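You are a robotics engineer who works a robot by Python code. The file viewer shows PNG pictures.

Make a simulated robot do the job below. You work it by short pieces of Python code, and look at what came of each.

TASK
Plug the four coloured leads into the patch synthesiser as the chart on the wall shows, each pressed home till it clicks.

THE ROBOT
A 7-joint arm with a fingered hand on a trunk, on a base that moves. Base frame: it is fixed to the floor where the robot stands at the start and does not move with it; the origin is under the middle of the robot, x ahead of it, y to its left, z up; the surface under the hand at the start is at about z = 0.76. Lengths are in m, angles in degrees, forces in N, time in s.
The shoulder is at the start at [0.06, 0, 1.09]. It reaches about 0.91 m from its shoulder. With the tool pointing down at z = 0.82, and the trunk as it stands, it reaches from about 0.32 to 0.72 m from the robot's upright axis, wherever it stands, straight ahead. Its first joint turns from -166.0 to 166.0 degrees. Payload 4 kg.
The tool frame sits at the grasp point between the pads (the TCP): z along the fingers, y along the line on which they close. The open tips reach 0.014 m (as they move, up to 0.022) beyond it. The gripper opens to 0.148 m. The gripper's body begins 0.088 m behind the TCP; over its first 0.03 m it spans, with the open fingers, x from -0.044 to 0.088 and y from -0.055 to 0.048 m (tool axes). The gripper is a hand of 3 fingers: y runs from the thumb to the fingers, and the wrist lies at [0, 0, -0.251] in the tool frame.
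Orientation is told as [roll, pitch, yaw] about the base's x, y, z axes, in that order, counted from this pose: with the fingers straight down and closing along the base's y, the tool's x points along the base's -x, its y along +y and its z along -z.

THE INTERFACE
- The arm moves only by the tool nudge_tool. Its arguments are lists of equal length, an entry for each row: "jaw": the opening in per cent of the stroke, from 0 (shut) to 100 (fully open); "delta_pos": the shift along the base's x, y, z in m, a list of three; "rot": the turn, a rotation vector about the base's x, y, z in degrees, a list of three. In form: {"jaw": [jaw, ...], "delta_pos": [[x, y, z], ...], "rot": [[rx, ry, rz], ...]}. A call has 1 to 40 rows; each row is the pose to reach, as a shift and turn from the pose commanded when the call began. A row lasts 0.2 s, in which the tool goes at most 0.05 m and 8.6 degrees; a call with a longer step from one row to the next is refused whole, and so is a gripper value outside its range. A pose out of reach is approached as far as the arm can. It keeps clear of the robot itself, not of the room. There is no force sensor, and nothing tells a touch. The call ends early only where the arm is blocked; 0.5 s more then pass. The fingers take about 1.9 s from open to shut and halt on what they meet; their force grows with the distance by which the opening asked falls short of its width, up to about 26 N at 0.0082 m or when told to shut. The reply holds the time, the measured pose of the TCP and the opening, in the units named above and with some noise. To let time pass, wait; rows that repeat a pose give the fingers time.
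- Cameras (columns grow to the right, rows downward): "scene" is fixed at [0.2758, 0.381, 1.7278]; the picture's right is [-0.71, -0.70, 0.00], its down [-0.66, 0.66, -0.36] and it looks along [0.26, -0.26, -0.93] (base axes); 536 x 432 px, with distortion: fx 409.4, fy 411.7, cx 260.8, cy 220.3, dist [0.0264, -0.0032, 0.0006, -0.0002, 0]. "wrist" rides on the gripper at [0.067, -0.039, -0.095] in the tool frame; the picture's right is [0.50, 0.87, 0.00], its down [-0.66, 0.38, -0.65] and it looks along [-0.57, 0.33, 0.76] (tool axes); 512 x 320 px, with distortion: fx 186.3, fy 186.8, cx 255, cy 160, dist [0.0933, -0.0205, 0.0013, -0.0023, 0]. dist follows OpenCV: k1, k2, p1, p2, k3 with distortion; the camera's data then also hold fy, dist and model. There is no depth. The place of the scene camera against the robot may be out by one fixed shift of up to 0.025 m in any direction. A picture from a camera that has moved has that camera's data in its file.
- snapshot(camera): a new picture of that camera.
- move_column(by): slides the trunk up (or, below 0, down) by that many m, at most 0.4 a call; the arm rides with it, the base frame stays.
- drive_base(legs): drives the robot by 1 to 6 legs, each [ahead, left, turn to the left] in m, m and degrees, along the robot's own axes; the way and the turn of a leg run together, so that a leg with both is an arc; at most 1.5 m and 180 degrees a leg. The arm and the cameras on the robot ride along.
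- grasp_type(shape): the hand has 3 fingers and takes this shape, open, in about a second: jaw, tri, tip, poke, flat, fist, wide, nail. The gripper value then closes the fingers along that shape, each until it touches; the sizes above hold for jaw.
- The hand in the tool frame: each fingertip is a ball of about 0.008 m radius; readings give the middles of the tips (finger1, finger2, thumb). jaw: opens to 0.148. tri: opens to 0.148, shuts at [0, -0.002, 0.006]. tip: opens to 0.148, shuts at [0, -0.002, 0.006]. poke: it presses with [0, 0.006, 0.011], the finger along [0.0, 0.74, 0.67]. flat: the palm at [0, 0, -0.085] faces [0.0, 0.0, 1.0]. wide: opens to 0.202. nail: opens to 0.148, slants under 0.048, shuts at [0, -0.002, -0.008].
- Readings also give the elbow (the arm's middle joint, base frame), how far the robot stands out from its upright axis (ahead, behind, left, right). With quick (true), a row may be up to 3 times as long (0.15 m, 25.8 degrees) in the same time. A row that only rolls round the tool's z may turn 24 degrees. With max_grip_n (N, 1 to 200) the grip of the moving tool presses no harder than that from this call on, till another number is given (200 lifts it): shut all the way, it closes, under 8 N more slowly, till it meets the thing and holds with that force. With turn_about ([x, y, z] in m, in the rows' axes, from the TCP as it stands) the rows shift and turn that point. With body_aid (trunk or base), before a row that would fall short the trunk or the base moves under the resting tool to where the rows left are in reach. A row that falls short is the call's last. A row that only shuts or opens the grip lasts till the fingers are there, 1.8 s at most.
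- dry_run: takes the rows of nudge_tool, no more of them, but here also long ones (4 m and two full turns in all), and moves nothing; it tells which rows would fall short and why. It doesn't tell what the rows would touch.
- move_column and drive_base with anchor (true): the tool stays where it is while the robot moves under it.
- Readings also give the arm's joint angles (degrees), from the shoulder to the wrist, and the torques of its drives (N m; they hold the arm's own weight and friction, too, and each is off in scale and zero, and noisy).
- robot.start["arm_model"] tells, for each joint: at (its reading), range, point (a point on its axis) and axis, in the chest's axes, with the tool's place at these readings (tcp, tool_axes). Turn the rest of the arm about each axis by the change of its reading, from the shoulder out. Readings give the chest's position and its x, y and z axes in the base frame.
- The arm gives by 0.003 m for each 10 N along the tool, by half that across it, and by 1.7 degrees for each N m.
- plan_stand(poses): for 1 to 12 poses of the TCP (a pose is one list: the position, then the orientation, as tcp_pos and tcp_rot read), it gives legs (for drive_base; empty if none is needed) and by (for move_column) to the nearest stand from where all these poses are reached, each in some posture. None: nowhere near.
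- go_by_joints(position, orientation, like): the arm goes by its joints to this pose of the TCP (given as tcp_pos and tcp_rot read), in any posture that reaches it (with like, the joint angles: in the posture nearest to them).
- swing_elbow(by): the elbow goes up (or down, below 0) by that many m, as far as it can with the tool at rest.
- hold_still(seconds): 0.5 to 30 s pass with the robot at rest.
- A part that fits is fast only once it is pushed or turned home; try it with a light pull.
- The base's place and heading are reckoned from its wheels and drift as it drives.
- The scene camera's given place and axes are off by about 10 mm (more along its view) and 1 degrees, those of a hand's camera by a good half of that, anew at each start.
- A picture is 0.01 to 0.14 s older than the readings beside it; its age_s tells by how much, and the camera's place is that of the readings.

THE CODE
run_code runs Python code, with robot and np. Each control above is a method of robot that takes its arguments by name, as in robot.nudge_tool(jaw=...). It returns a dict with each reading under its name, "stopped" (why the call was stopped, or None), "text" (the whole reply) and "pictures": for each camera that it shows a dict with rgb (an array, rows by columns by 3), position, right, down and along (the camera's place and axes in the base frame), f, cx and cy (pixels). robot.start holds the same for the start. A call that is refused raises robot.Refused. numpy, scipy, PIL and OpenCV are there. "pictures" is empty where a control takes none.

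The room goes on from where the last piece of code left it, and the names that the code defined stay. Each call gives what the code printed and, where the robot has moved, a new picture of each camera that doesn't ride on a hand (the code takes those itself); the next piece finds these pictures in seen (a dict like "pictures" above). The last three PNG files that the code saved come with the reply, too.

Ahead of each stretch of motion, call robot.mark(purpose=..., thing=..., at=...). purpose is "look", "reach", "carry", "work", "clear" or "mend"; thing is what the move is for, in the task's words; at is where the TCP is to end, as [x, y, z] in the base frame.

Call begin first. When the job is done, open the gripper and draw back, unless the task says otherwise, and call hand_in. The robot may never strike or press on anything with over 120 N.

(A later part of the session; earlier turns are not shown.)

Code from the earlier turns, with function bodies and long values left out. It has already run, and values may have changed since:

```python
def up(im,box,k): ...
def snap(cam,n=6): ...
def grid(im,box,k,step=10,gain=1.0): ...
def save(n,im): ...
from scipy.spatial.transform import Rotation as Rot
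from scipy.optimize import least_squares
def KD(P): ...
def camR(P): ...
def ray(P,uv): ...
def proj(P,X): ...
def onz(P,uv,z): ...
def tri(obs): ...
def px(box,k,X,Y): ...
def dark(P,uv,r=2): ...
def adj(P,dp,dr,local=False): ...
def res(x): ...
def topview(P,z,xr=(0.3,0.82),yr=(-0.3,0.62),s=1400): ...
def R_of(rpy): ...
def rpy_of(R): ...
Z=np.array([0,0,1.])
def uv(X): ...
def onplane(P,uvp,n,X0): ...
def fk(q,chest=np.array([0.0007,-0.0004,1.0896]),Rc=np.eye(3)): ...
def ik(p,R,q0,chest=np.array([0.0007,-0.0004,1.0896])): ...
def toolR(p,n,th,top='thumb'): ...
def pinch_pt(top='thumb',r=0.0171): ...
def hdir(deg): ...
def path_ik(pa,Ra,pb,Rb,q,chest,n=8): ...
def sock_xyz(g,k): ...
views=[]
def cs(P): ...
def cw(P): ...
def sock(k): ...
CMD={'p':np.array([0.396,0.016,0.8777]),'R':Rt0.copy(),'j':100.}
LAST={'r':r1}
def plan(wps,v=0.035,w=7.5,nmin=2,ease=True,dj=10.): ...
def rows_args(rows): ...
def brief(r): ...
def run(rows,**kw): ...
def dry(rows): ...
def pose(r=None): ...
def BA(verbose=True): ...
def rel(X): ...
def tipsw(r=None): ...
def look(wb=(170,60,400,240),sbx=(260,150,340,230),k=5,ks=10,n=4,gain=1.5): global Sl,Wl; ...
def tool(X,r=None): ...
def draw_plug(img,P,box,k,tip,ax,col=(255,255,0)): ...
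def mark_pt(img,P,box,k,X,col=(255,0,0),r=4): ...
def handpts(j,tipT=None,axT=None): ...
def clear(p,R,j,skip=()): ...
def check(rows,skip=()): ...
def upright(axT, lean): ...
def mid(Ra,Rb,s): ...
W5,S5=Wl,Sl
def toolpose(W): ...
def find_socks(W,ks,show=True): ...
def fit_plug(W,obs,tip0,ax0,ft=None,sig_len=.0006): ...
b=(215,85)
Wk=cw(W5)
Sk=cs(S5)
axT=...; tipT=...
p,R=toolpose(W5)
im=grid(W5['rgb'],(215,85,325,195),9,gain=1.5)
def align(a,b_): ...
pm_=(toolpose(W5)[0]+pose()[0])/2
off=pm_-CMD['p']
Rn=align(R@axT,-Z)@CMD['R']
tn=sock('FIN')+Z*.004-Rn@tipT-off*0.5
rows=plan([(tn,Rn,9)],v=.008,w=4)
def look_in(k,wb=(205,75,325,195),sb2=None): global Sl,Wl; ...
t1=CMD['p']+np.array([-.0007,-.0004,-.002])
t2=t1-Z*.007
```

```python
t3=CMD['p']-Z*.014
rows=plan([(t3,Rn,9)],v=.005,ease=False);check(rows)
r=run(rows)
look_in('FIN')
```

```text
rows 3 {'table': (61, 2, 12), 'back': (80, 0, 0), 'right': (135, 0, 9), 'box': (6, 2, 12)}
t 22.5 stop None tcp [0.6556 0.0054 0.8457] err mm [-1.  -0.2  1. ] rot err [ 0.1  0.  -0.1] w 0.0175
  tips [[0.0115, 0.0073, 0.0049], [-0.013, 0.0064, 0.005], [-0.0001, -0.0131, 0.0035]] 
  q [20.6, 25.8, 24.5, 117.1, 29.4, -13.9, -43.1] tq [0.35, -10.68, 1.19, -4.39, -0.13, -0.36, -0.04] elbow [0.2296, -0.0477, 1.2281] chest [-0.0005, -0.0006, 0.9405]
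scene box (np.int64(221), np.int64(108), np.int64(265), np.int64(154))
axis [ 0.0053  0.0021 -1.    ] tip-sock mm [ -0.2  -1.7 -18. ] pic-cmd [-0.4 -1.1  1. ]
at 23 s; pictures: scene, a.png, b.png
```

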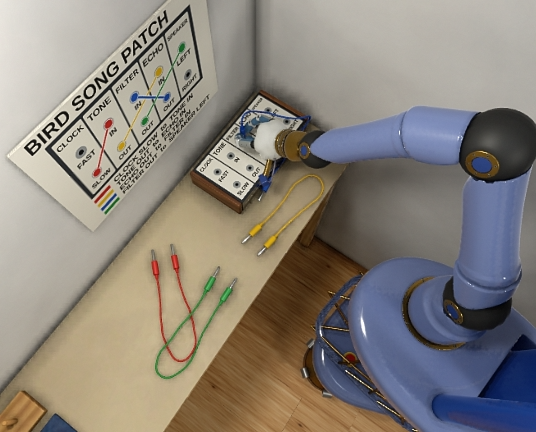

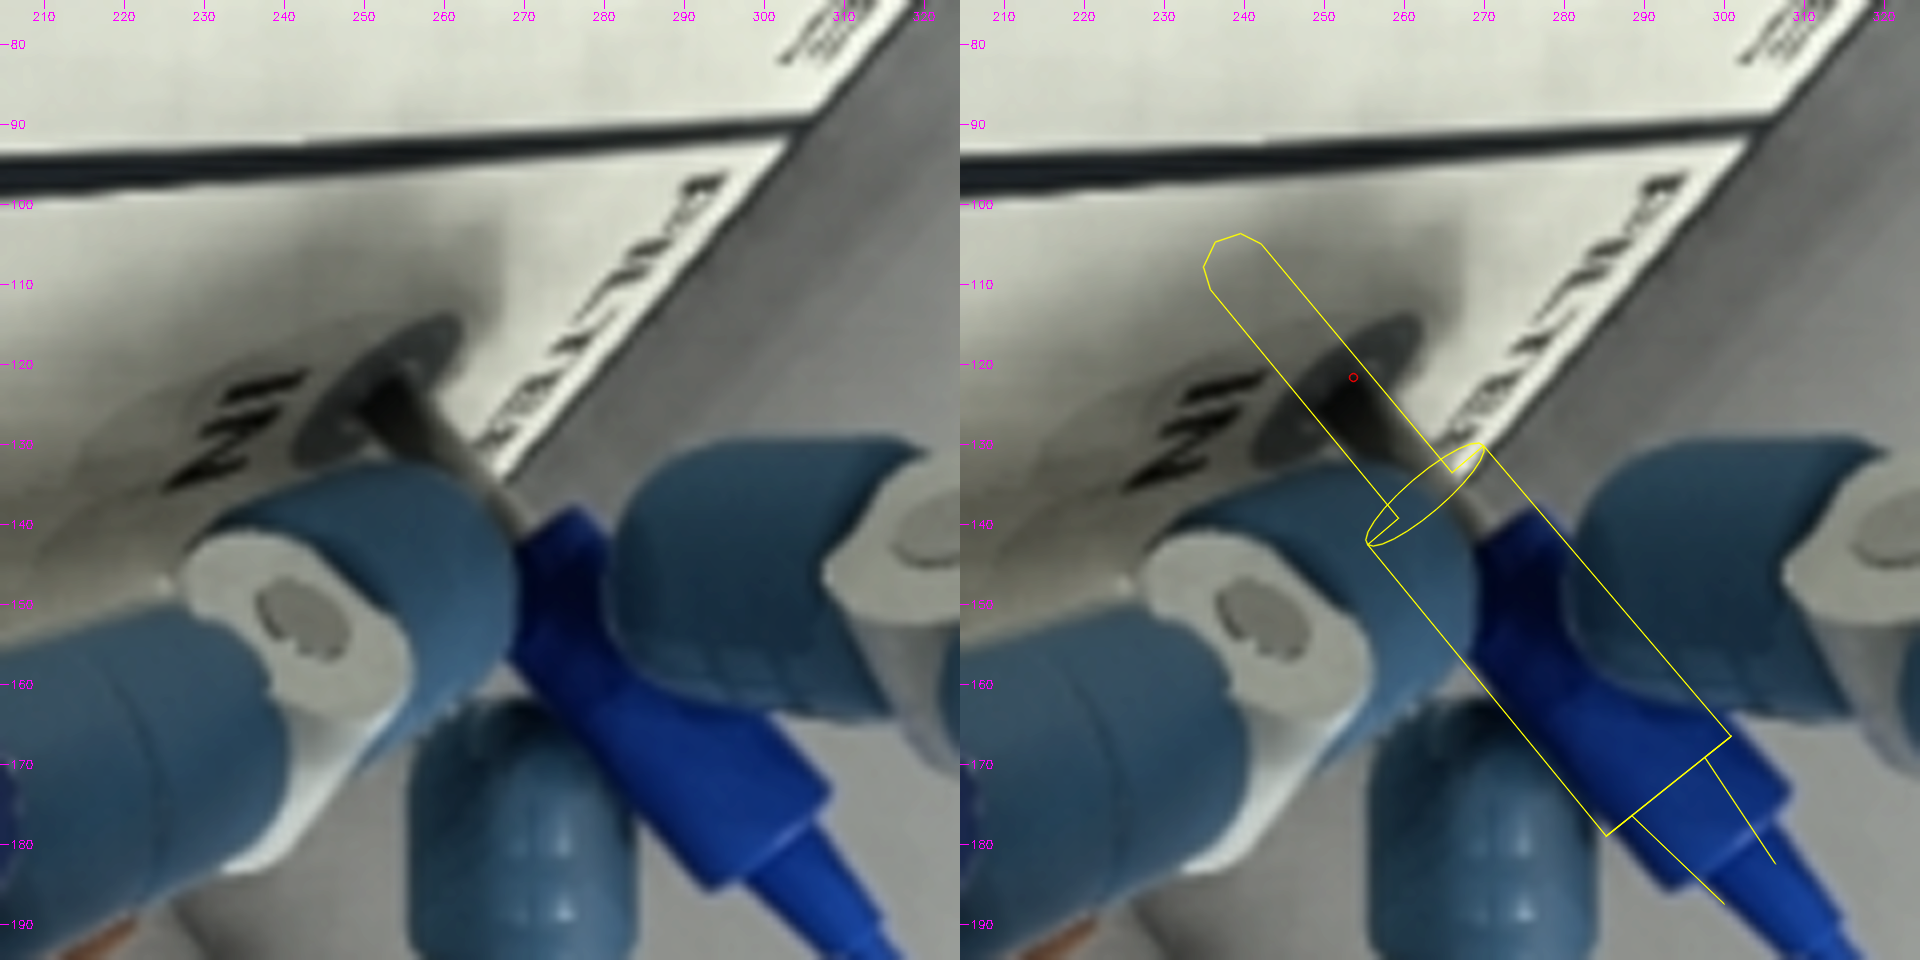

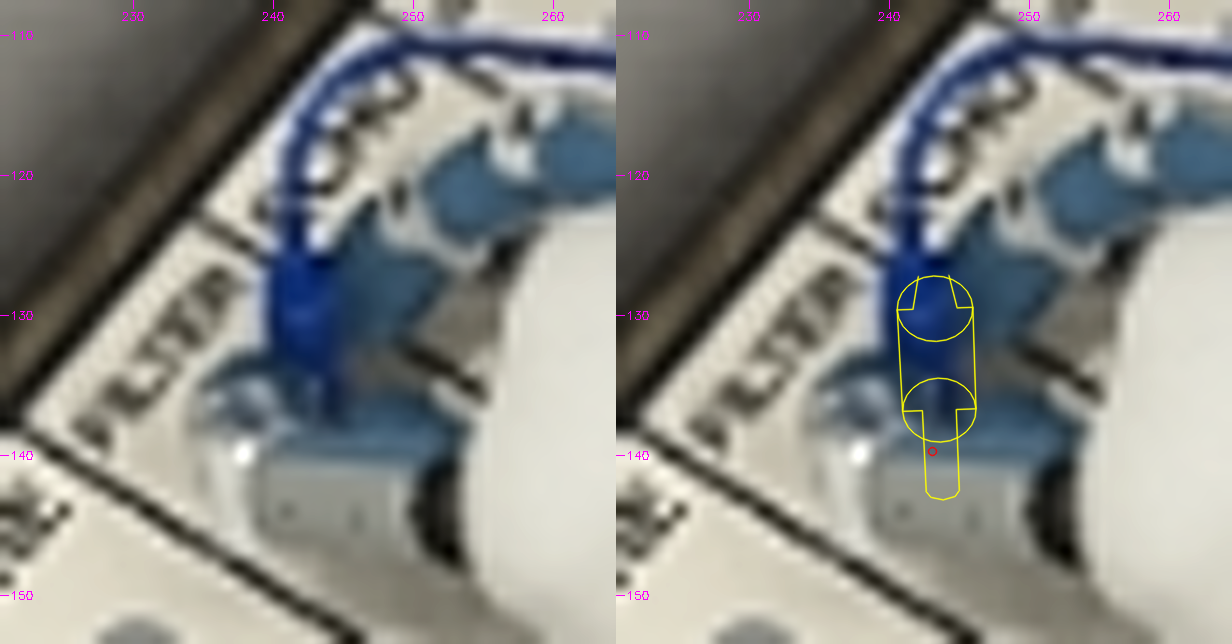

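```python
b=(205,75);Wk=cw(Wl);Sk=cs(Sl);W7,S7=Wl,Sl
o7=find_socks(Wl,['FIN'],False);print(o7,px(b,8,384,395))
p,R=toolpose(Wl)
rear=tri([(Wk,px(b,8,771,841)),(Sk,px((221,108),14,300,290))]);print(rear,(rear[0]-sock('FIN'))*1000)
def fit_in(k,obs,d0=.015):
    c=sock(k)
    def f(x):
        a=np.array([x[0],x[1],-1]);a/=np.linalg.norm(a);t=c+np.array([x[3],x[4],0])+a*x[2]
        return np.concatenate([(proj(P,t-a*s)[0]-u_)/sg for P,u_,s,sg in obs]+[x[3:5]/.0007,x[:2]/.1])
    o=least_squares(f,[0,0,d0,0,0],x_scale=[.01,.01,.001,.001,.001]);x=o.x
    print('lean deg',np.degrees(x[:2]).round(1),'depth mm',round(x[2]*1000,1),'off',x[3:]*1000,'res',o.fun.round(1))
    a=np.array([x[0],x[1],-1]);a/=np.linalg.norm(a);return c+np.array([x[3],x[4],0])+a*x[2],a
t_,a_=fit_in('FIN',[(Wk,px(b,8,771,841),.062,.6),(Wk,px(b,8,865,938),.0715,1),(Sk,px((221,108),14,300,290),.062,.7)])
im=grid(Wl['rgb'],(225,100,330,205),9,gain=1.8);draw_plug(im,Wk,(225,100),9,t_,a_);save('a.png',im)
```

```text
FIN off mm 1.9 -3.7 dia 7.3
{'FIN': array([252.503 , 124.9263])} [252.5   123.875]
(array([0.6673, 0.007 , 0.8653]), [array([ 1. , -1.1]), array([ 0.4, -0.2])]) [ 0.9258 -0.3251 50.3415]
lean deg [0.  0.5] depth mm 11.3 off [-0.0285 -0.1239] res [ 1.  -0.1 -1.2 -0.3  1.  -0.1 -0.  -0.2  0.   0.1]
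at 23 s; pictures: a.png
```

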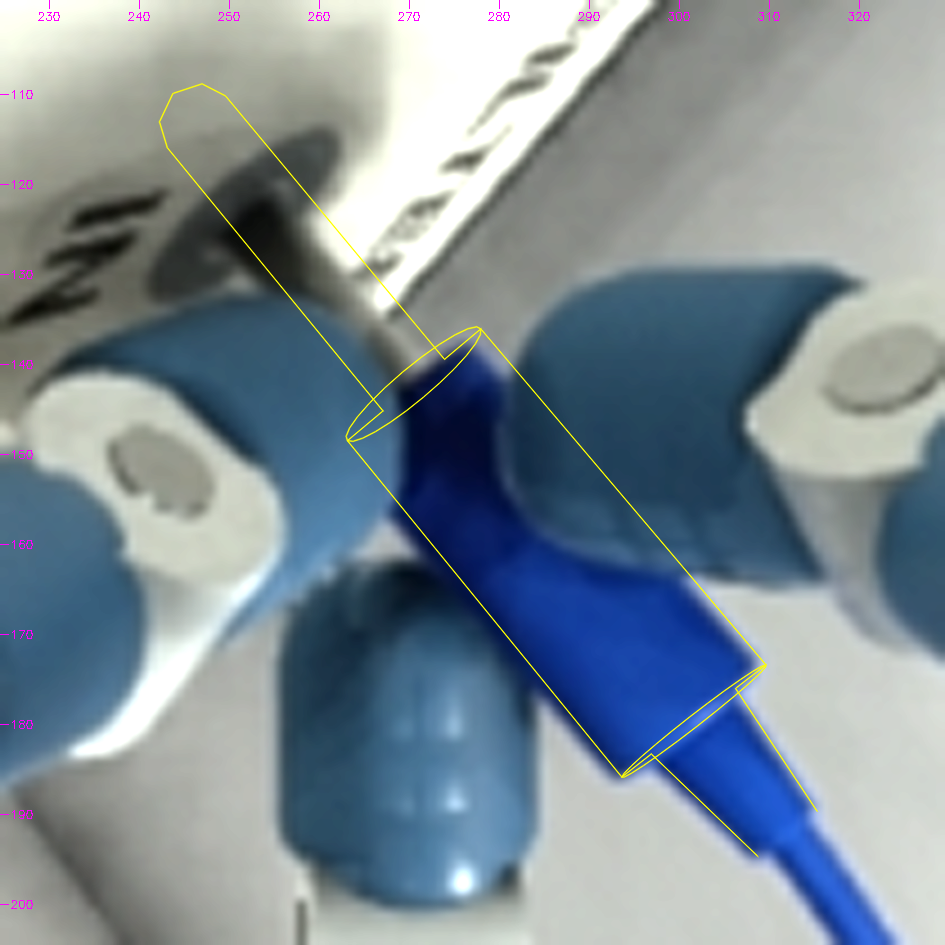

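```python
def down(thumb_az):
    y=-hdir(thumb_az);z=-Z;return np.c_[np.cross(y,z),y,z]
def tipgap(rows,k):
    out=[]
    for p,R,j in rows:
        H=handpts(j)[:18];X=p+H[:,:3]@R.T-sock(k);m=X[:,2]<.062
        out.append(round((np.hypot(X[m,0],X[m,1])-H[m,3]-.0065).min()*1000,1))
    return out
def regrasp_rows(k,depth,az,j=19,hold=.019):
    Rd=down(az);c0=np.array([0,.008,.005]);c1=np.array([0,0,.0055])
    a=CMD['p']+CMD['R']@c0;e=sock(k)+Z*(.03-depth+hold)
    n=int(np.ceil(np.degrees(Rot.from_matrix(Rd@CMD['R'].T).magnitude())/7.5))
    rows=[(CMD['p'],CMD['R'],j)]
    for s in np.arange(1,n+1)/n:
        R=mid(CMD['R'],Rd,s);rows.append((a+(e-a)*s-R@(c0+(c1-c0)*s),R,j))
    return rows
rows=regrasp_rows('FIN',.0113,186);check(rows);print(tipgap(rows,'FIN'));dry(rows)
robot.mark(purpose='reach',thing='blue lead plug in FILTER IN',at=list(rows[-1][0]))
r=run(rows)
look(wb=(170,60,400,240),sbx=(200,90,330,210),k=5,ks=8)
```

```text
rows 8 {'table': (55, 0, 12), 'back': (42, 7, 18), 'right': (127, 7, 9), 'box': (0, 0, 12)}
[np.float64(4.3), np.float64(4.5), np.float64(4.8), np.float64(5.2), np.float64(5.7), np.float64(6.3), np.float64(6.9), np.float64(7.6)]
every row is in reach
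fingertips at the last pose, as now bent (base frame): [[0.672, 0.02, 0.853], [0.673, -0.005, 0.853], [0.653, 0.006, 0.854]]
t 25.5 stop None tcp [0.6658 0.0068 0.8562] err mm [-0.6 -0.5 -1.9] rot err [ 0.1  0.  -0.1] w 0.0284
  tips [[0.0184, 0.0106, 0.0061], [-0.0188, 0.0114, 0.0061], [0.0005, -0.0218, 0.0059]] 
  q [-14.4, 53.1, -33.2, 50.1, 26.2, 82.6, -16.6] tq [0.88, -19.15, -3.68, -5.71, -0.16, -0.23, -0.08] elbow [0.347, 0.0513, 1.1179] chest [-0.0002, -0.0005, 0.9404]
at 25 s; pictures: scene, a.png, b.png
```

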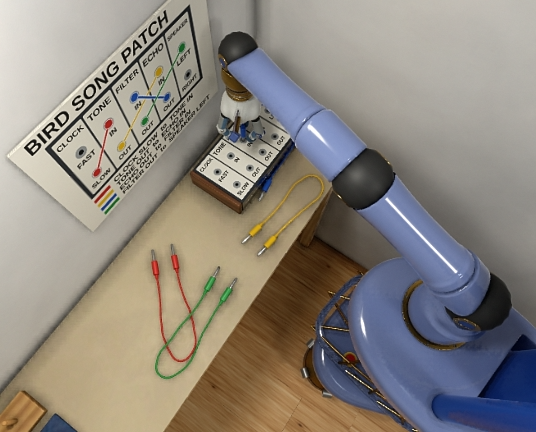

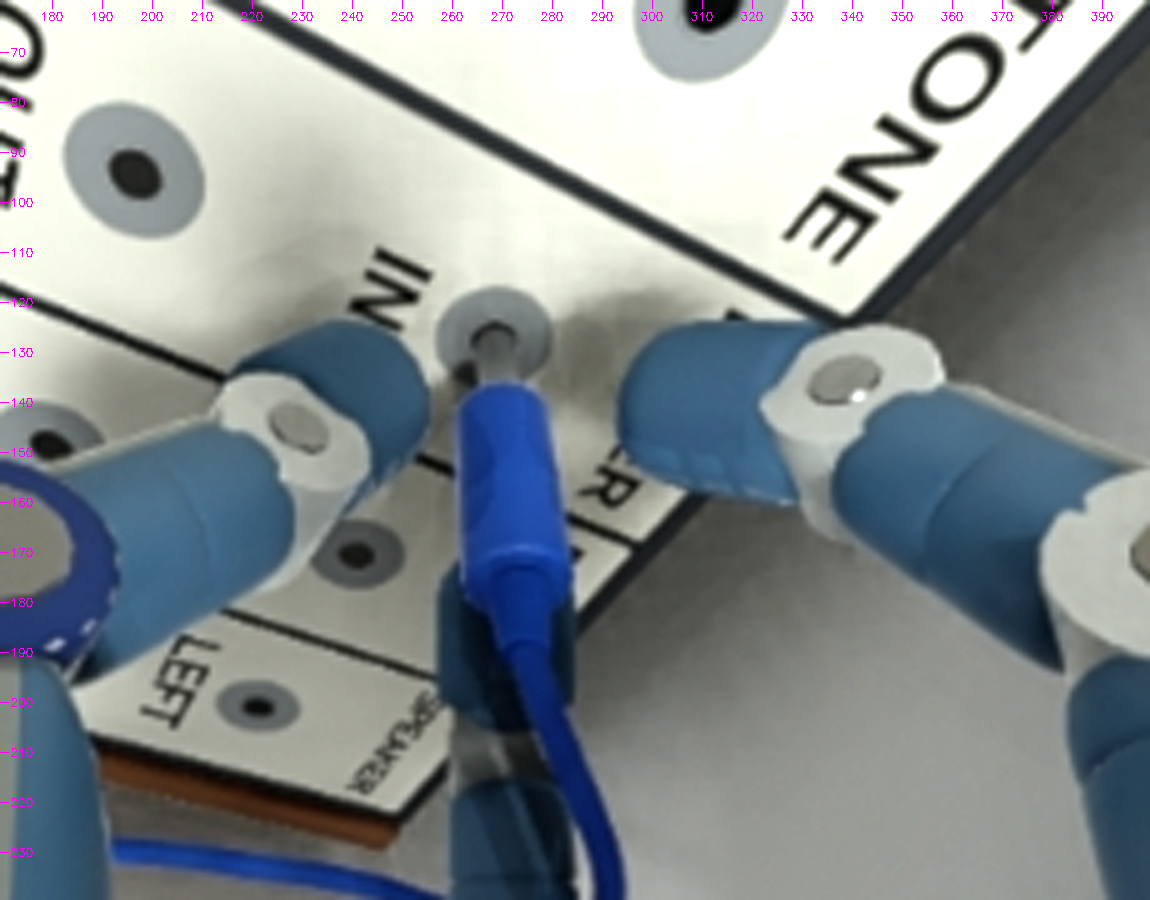

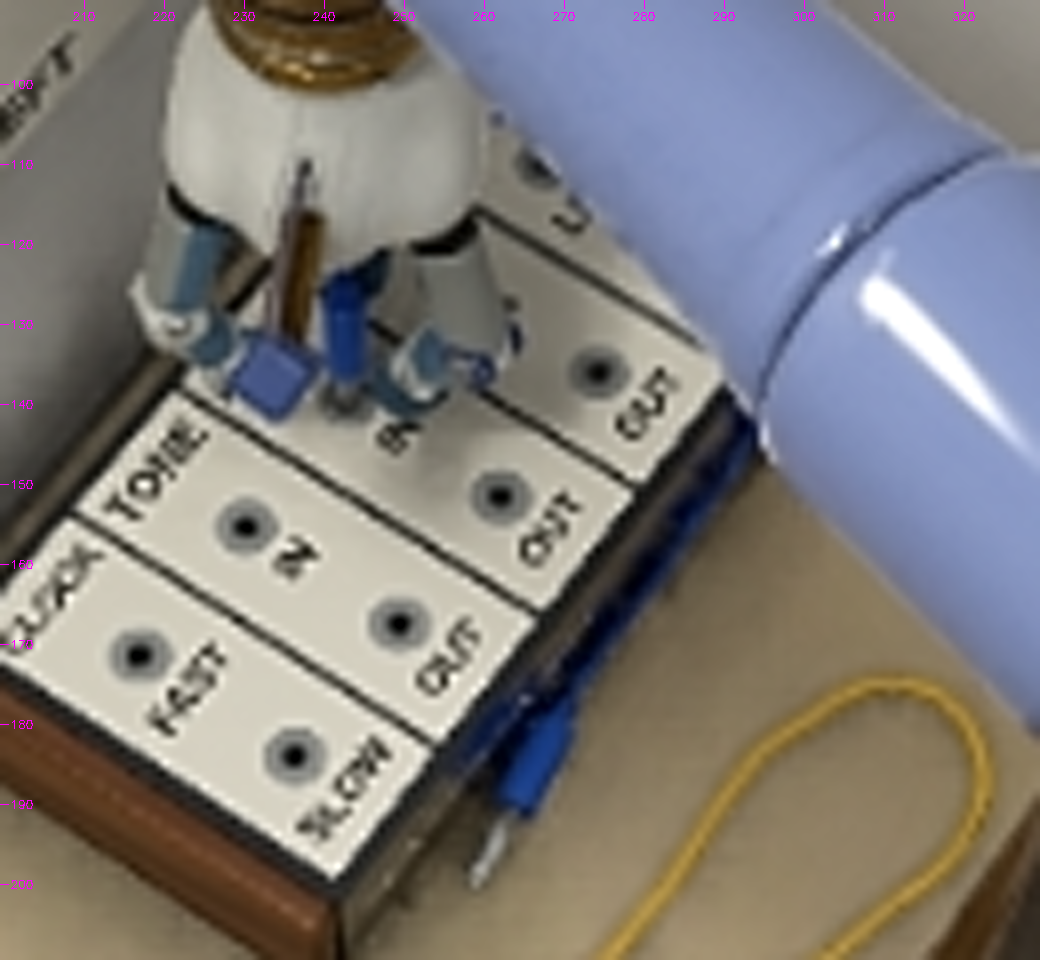

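```python
W8=Wl;o8=find_socks(W8,['FOUT','EOUT','EIN','LEFT'],False);views.append(('w',W8,o8))
robot.mark(purpose='work',thing='blue lead plug in FILTER IN',at=list(CMD['p']-Z*.02))
Rd=CMD['R'];c=CMD['p']+np.array([.0004,.0003,.002])
r=run([(c,Rd,12.),(c,Rd,0.)],max_grip_n=20)
r=run(plan([(c-Z*.012,Rd,0.)],v=.004,ease=False))
look(wb=(220,95,330,215),sbx=(215,105,275,155),k=8,ks=14)
```

```text
FOUT off mm 0.5 -1.9 dia 7.1
EOUT off mm 0.2 -1.5 dia 6.6
EIN off mm 0.4 -2.0 dia 7.0
LEFT off mm 0.1 -1.7 dia 6.8
t 26.8 stop None tcp [0.6663 0.008  0.8597] err mm [-0.5  0.4 -0.4] rot err [ 0.1  0.  -0.1] w 0.0092
  tips [[0.0098, 0.0064, 0.0045], [-0.0123, 0.0074, 0.0059], [-0.0003, -0.0119, 0.0063]] 
  q [-14.3, 53.1, -33.2, 49.7, 26.2, 82.9, -16.5] tq [-0.26, -19.44, -3.13, -6.15, 0.09, -0.27, -0.04] elbow [0.345, 0.0496, 1.1152] chest [-0.0001, -0.0006, 0.9404]
t 28.0 stop None tcp [0.6657 0.0082 0.8529] err mm [-1.1  0.6  4.8] rot err [ 0.  -0.1 -0.1] w 0.0093
  tips [[0.0098, 0.0051, 0.0051], [-0.0109, 0.0072, 0.0056], [0.0004, -0.0094, 0.005]] 
  q [-14.5, 53.3, -33.0, 51.0, 26.1, 81.5, -16.8] tq [0.04, -14.27, -1.75, -4.31, 0.35, -0.94, -0.11] elbow [0.3456, 0.0526, 1.1165] chest [-0.0003, 0.0003, 0.9415]
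at 28 s; pictures: scene, a.png, b.png
```

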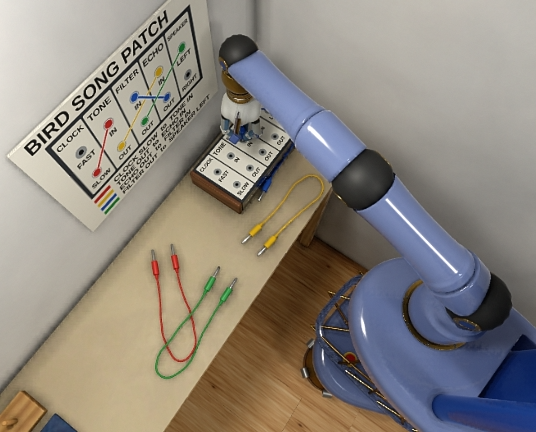

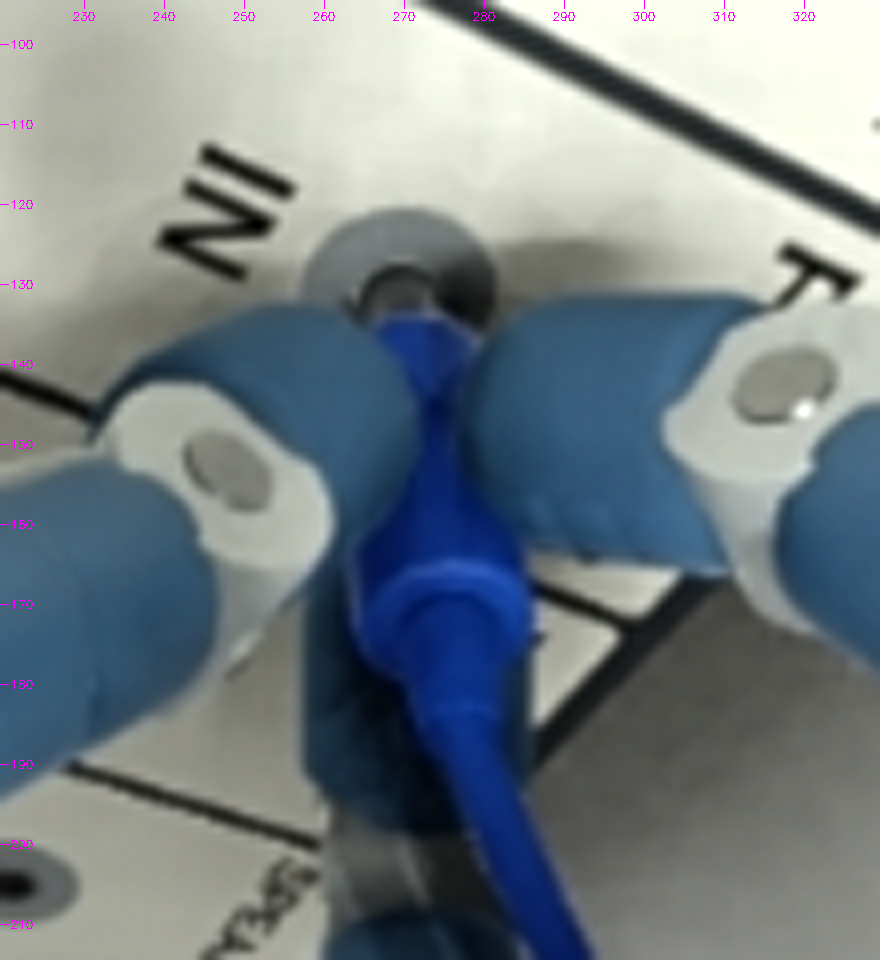

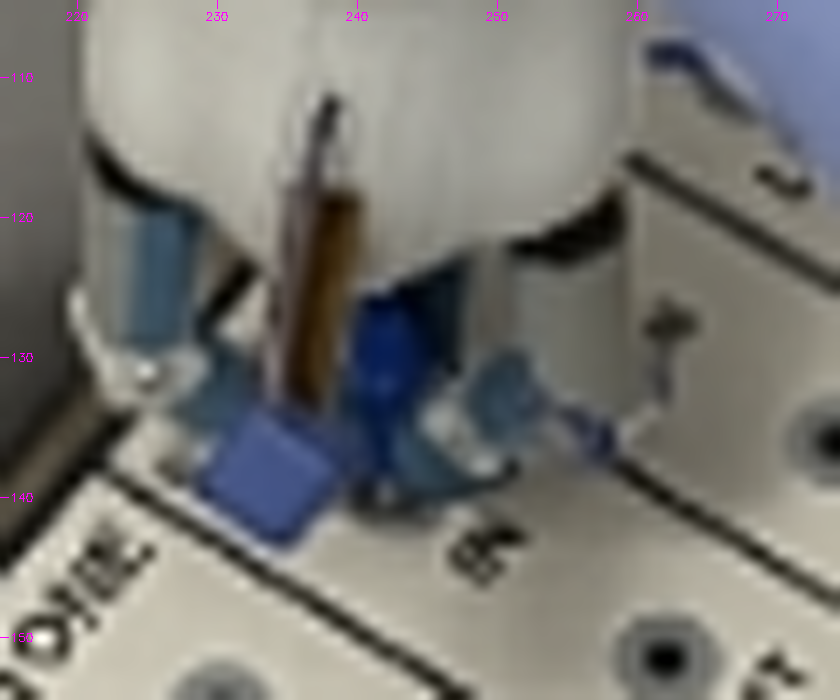

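```python
def relocal(W,ks,show=False):
    """shift the picture's camera so that the seen sockets fit the grid; returns corrected camera"""
    o=find_socks(W,ks,show);Q=cw(W)
    def f(x):
        A=adj(Q,x[:3],x[3:]);return np.r_[((proj(A,[sock(k) for k in o])-np.array(list(o.values())))/.3).ravel(),x[:3]/.0015,x[3:]/.002]
    s=least_squares(f,np.zeros(6),x_scale=.001);print('cam shift mm',(s.x[:3]*1000).round(1),np.degrees(s.x[3:]).round(2),'res',np.abs(s.fun[:-6]).max().round(1)*.3)
    return adj(Q,s.x[:3],s.x[3:]),s.x[:3]
W9=Wl
A,sh=relocal(W9,['FOUT','EOUT','LEFT','TIN'],True)
print('tcp-sock',(toolpose(W9)[0]+sh-sock('FIN'))*1000)
b=(220,95)
t_,a_=fit_in('FIN',[(A,px(b,8,443,617),.062,.6),(A,px(b,8,458,722),.0715,1),(cs(Sl),px((215,105),14,383,355),.062,.7)])
A8,sh=relocal(W8,['FOUT','EOUT','LEFT','EIN']);print('tcp-sock',(toolpose(W8)[0]+sh-sock('FIN'))*1000)
t8,a8=fit_in('FIN',[(A8,px((170,60),5,518,583),.062,.6),(A8,px((170,60),5,526,645),.0715,1)])
im=grid(Wl['rgb'],(220,95,330,215),8,gain=1.5);draw_plug(im,A,b,8,t_,a_);mark_pt(im,A,b,8,sock('FIN'));save('a.png',im)
im=grid(W8['rgb'],(220,95,330,215),8,gain=1.5);draw_plug(im,A8,b,8,t8,a8);mark_pt(im,A8,b,8,sock('FIN'));save('b.png',im)
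```

```text
FOUT off mm -0.1 -2.0 dia 7.1
EOUT off mm 0.1 -1.9 dia 7.1
LEFT off mm -0.5 -1.1 dia 6.8
TIN off mm -0.2 -2.1 dia 7.1
cam shift mm [-0.3  2.1  0.4] [-0.01 -0.03  0.  ] res 0.24
tcp-sock [-0.619   1.1647 36.2485]
lean deg [-1.2 -0.4] depth mm 17.8 off [-0.05    0.0758] res [ 0.2  0.5 -0.1 -0.8  0.5 -0.2 -0.1  0.1 -0.2 -0.1]
FOUT off mm 0.5 -1.9 dia 7.1
EOUT off mm 0.2 -1.5 dia 6.6
LEFT off mm 0.1 -1.7 dia 6.8
EIN off mm 0.4 -2.0 dia 7.0
cam shift mm [-0.7  1.8  0.2] [0.01 0.02 0.05] res 0.24
tcp-sock [-0.2797  1.5406 42.7205]
lean deg [-0.  -0.2] depth mm 7.8 off [-0.0184 -0.0261] res [ 0.2 -0.1 -0.2  0.1 -0.  -0.  -0.  -0. ]
at 28 s; pictures: c.png, a.png, b.png
```

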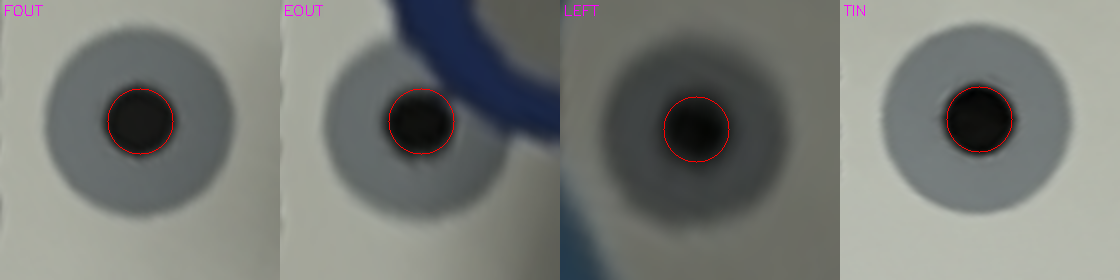

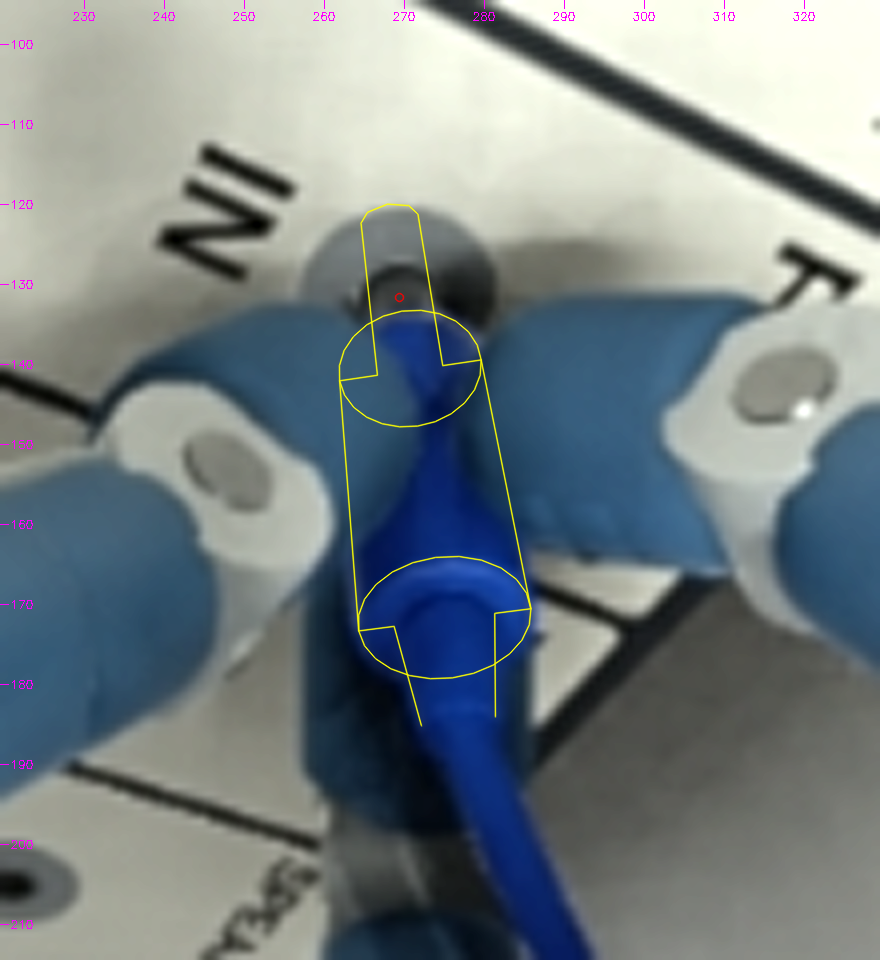

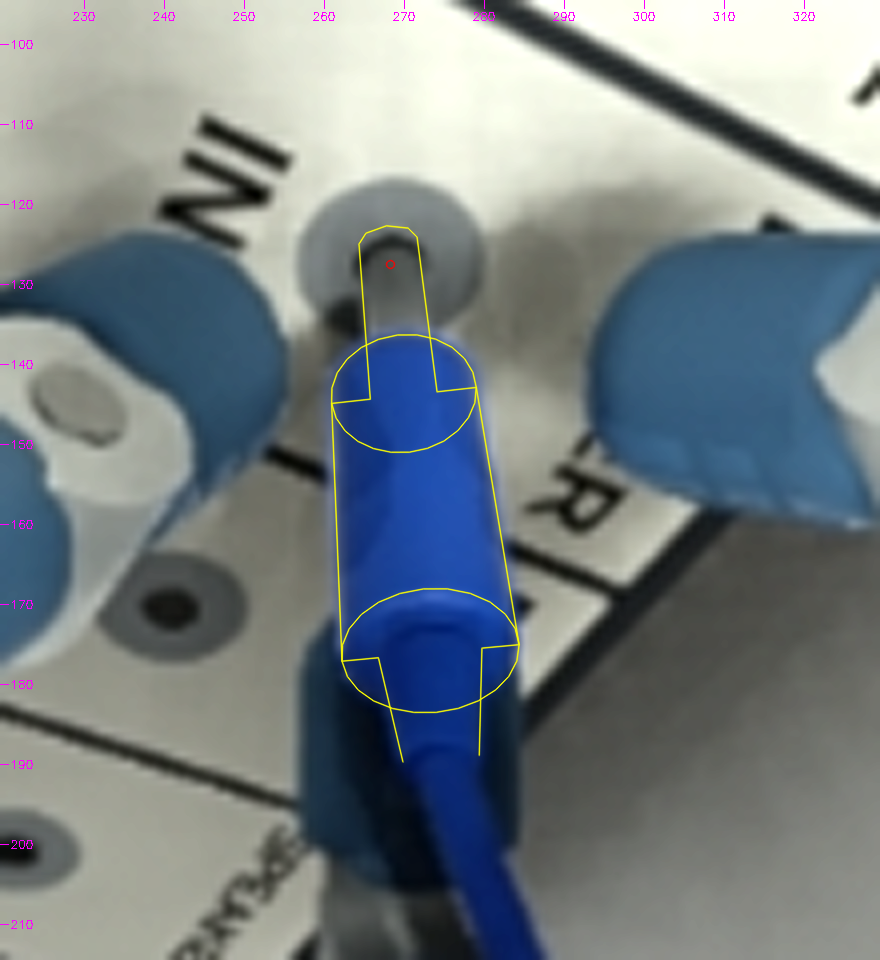

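```python
c=CMD['p']+np.array([.0005,-.0013,0])
r=run([(c-Z*dz,Rd,0.) for dz in (.002,.006,.010,.0135)])
look(wb=(220,95,330,215),sbx=(215,105,275,155),k=8,ks=14)
A,sh=relocal(Wl,['FOUT','LEFT','TIN']);print('tcp-sock',(toolpose(Wl)[0]+sh-sock('FIN'))*1000)
im=grid(Wl['rgb'],(220,95,330,215),8,gain=1.8);raw=im.copy();draw_plug(im,A,b,8,sock('FIN')-Z*.03,-Z);save('a.png',np.hstack([raw,im]))
```

```text
t 29.3 stop None tcp [0.6654 0.0071 0.8402] err mm [-1.9  0.8  5.6] rot err [ 0.1 -0.2 -0.1] w 0.0093
  tips [[0.0098, 0.0051, 0.0051], [-0.0109, 0.0072, 0.0056], [-0.0002, -0.0109, 0.0056]] 
  q [-14.7, 53.6, -32.7, 52.5, 26.2, 79.7, -17.1] tq [1.19, -12.21, -1.85, -2.88, 0.15, -1.35, -0.12] elbow [0.3467, 0.055, 1.1152] chest [-0.0006, 0.0004, 0.9414]
FOUT off mm -0.0 0.2 dia 7.1
LEFT off mm -0.2 0.3 dia 7.1
TIN off mm 0.2 0.1 dia 7.2
cam shift mm [-0.1 -0.1 -0.1] [-0.04 -0.    0.06] res 0.12
tcp-sock [-0.9872  1.0188 25.056 ]
at 29 s; pictures: scene, b.png, a.png
```

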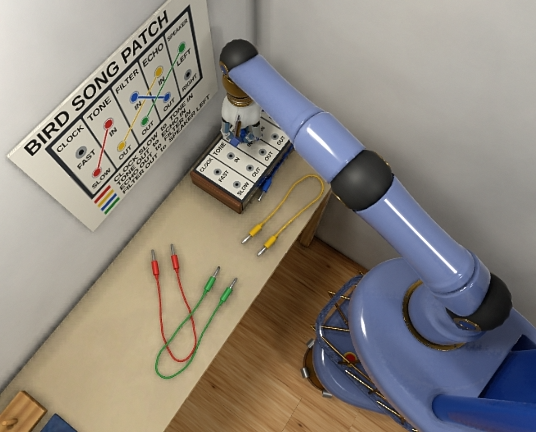

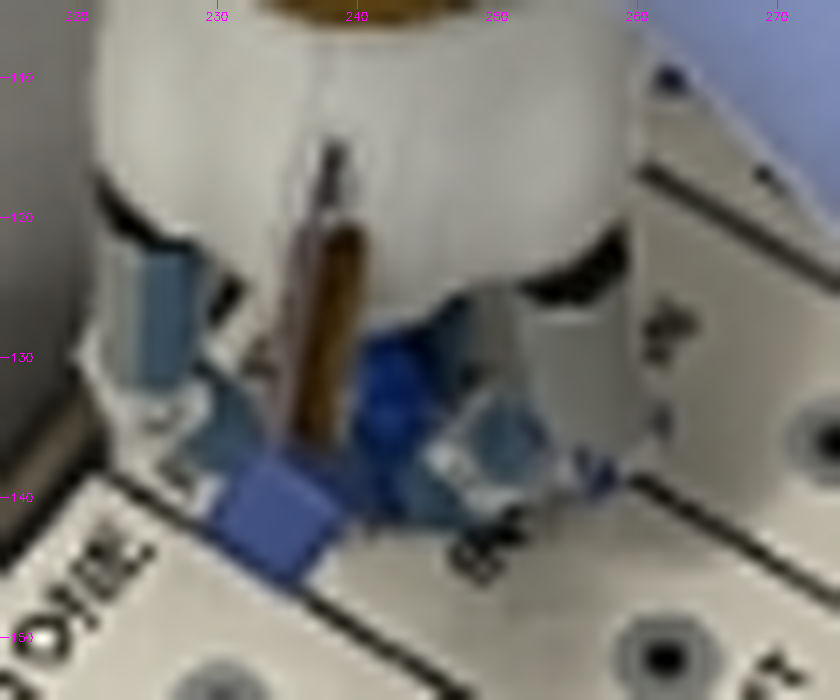

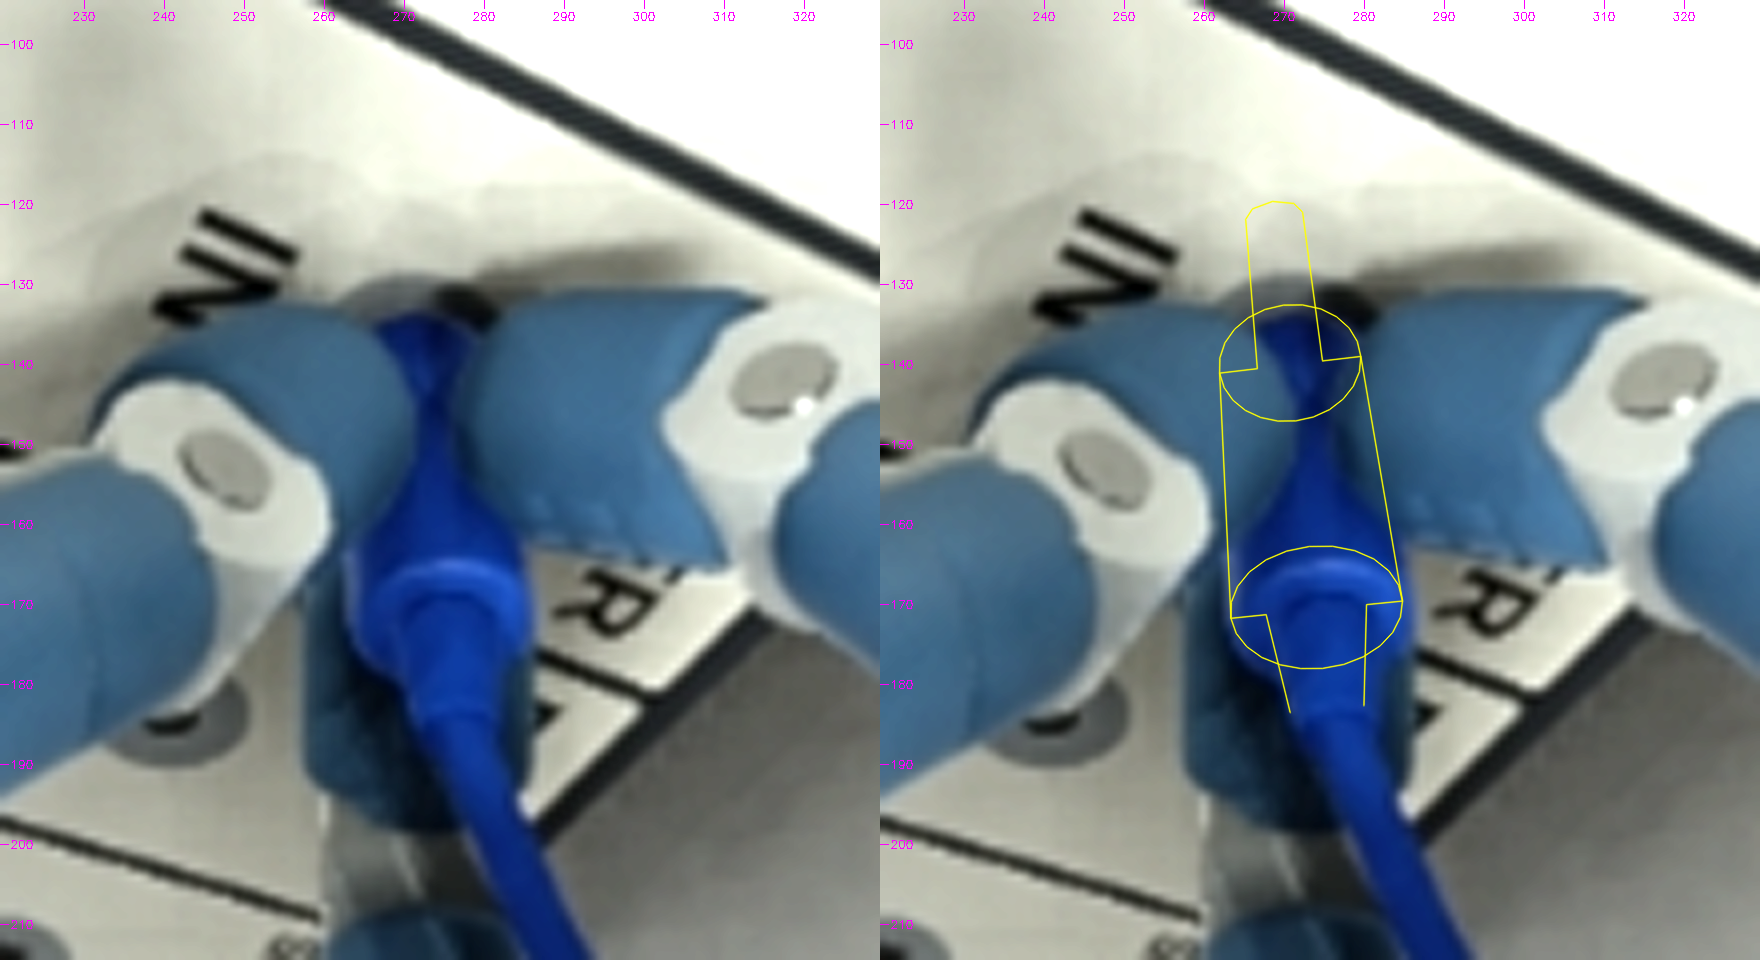

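```python
c=CMD['p']+np.array([.0003,-.0003,0])
r=run([(c-Z*dz,Rd,0.) for dz in (.0025,.005)])
look(wb=(220,95,330,215),sbx=(215,105,275,155),k=8,ks=14)
A,sh=relocal(Wl,['FOUT','LEFT','TIN']);print('tcp-sock',(toolpose(Wl)[0]+sh-sock('FIN'))*1000)
im=grid(Wl['rgb'],(220,95,330,215),8,gain=1.8);raw=im.copy();draw_plug(im,A,b,8,sock('FIN')-Z*.03,-Z);save('a.png',np.hstack([raw,im]))
```

```text
t 29.9 stop None tcp [0.6648 0.0075 0.8393] err mm [-2.8  1.5  9.7] rot err [ 0.1 -0.3 -0.1] w 0.0094
  tips [[0.0098, 0.0051, 0.0051], [-0.0109, 0.0072, 0.0056], [-0.0002, -0.0109, 0.0056]] 
  q [-14.6, 53.6, -32.5, 52.9, 26.2, 79.2, -17.3] tq [1.42, -8.61, -1.78, -0.72, -0.37, -1.45, -0.14] elbow [0.3467, 0.055, 1.1152] chest [-0.0009, 0.0003, 0.9391]
FOUT off mm -0.8 -1.1 dia 7.1
LEFT off mm -1.0 -0.4 dia 6.9
TIN off mm -0.9 -1.2 dia 7.2
cam shift mm [0.5 1.4 0.3] [-0.02 -0.02  0.01] res 0.12
tcp-sock [-0.9538  0.7271 23.0106]
at 30 s; pictures: scene, b.png, a.png
```

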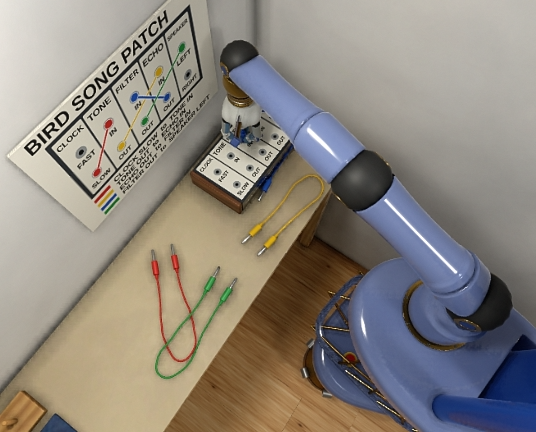

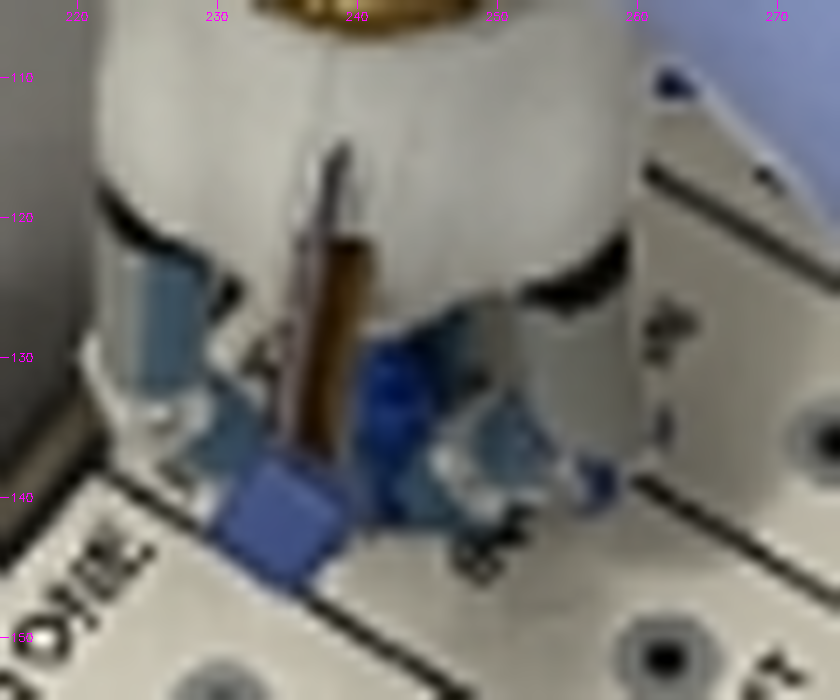

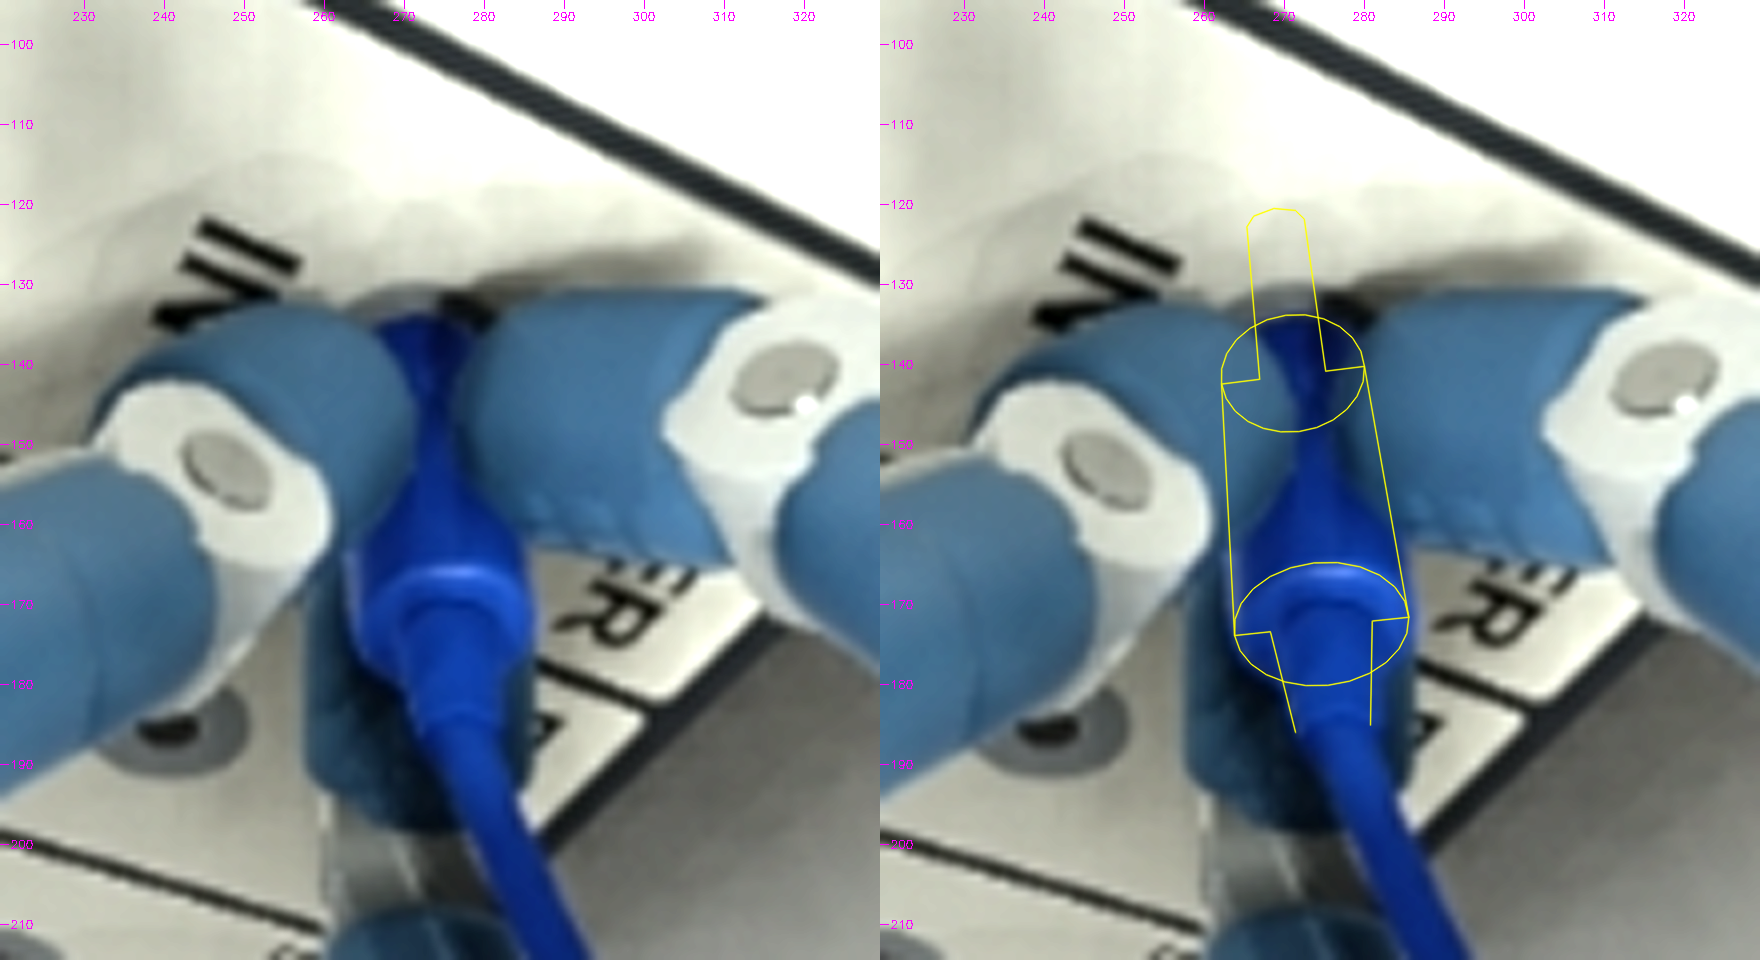

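```python
Whome=Wl
c=np.array([0.6662,0.0068,0.8432])
r=run([((CMD['p']+c)/2,Rd,0.),(c,Rd,0.)])
look(wb=(220,95,330,215),sbx=(215,105,275,155),k=8,ks=14)
A,sh=relocal(Wl,['FOUT','LEFT','TIN']);print('tcp-sock',(toolpose(Wl)[0]+sh-sock('FIN'))*1000)
im=grid(Wl['rgb'],(220,95,330,215),8,gain=1.8);raw=im.copy();draw_plug(im,A,b,8,sock('FIN')-Z*.03,-Z);save('a.png',np.hstack([raw,im]))
save('b.png',grid(Wl['rgb'],(0,0,512,320),2.5,step=20,gain=1.3))
```

```text
t 30.8 stop None tcp [0.6642 0.006  0.8407] err mm [-2.  -0.8 -2.5] rot err [-0.   0.1 -0.1] w 0.0078
  tips [[0.0098, 0.0051, 0.0051], [-0.0117, 0.0071, 0.0057], [0.0004, -0.0118, 0.006]] 
  q [-14.7, 53.3, -32.5, 52.8, 25.9, 79.8, -17.0] tq [0.06, -23.32, -3.9, -7.57, 0.18, -0.59, -0.08] elbow [0.3436, 0.0519, 1.1168] chest [0.0014, 0.0004, 0.9397]
FOUT off mm -1.3 -1.6 dia 7.1
LEFT off mm -1.1 -1.9 dia 7.1
TIN off mm -0.9 -1.4 dia 7.2
cam shift mm [ 0.9  1.5 -0.6] [-0.01 -0.02  0.03] res 0.12
tcp-sock [-1.0979  0.9093 24.7946]
at 31 s; pictures: scene, a.png, b.png
```

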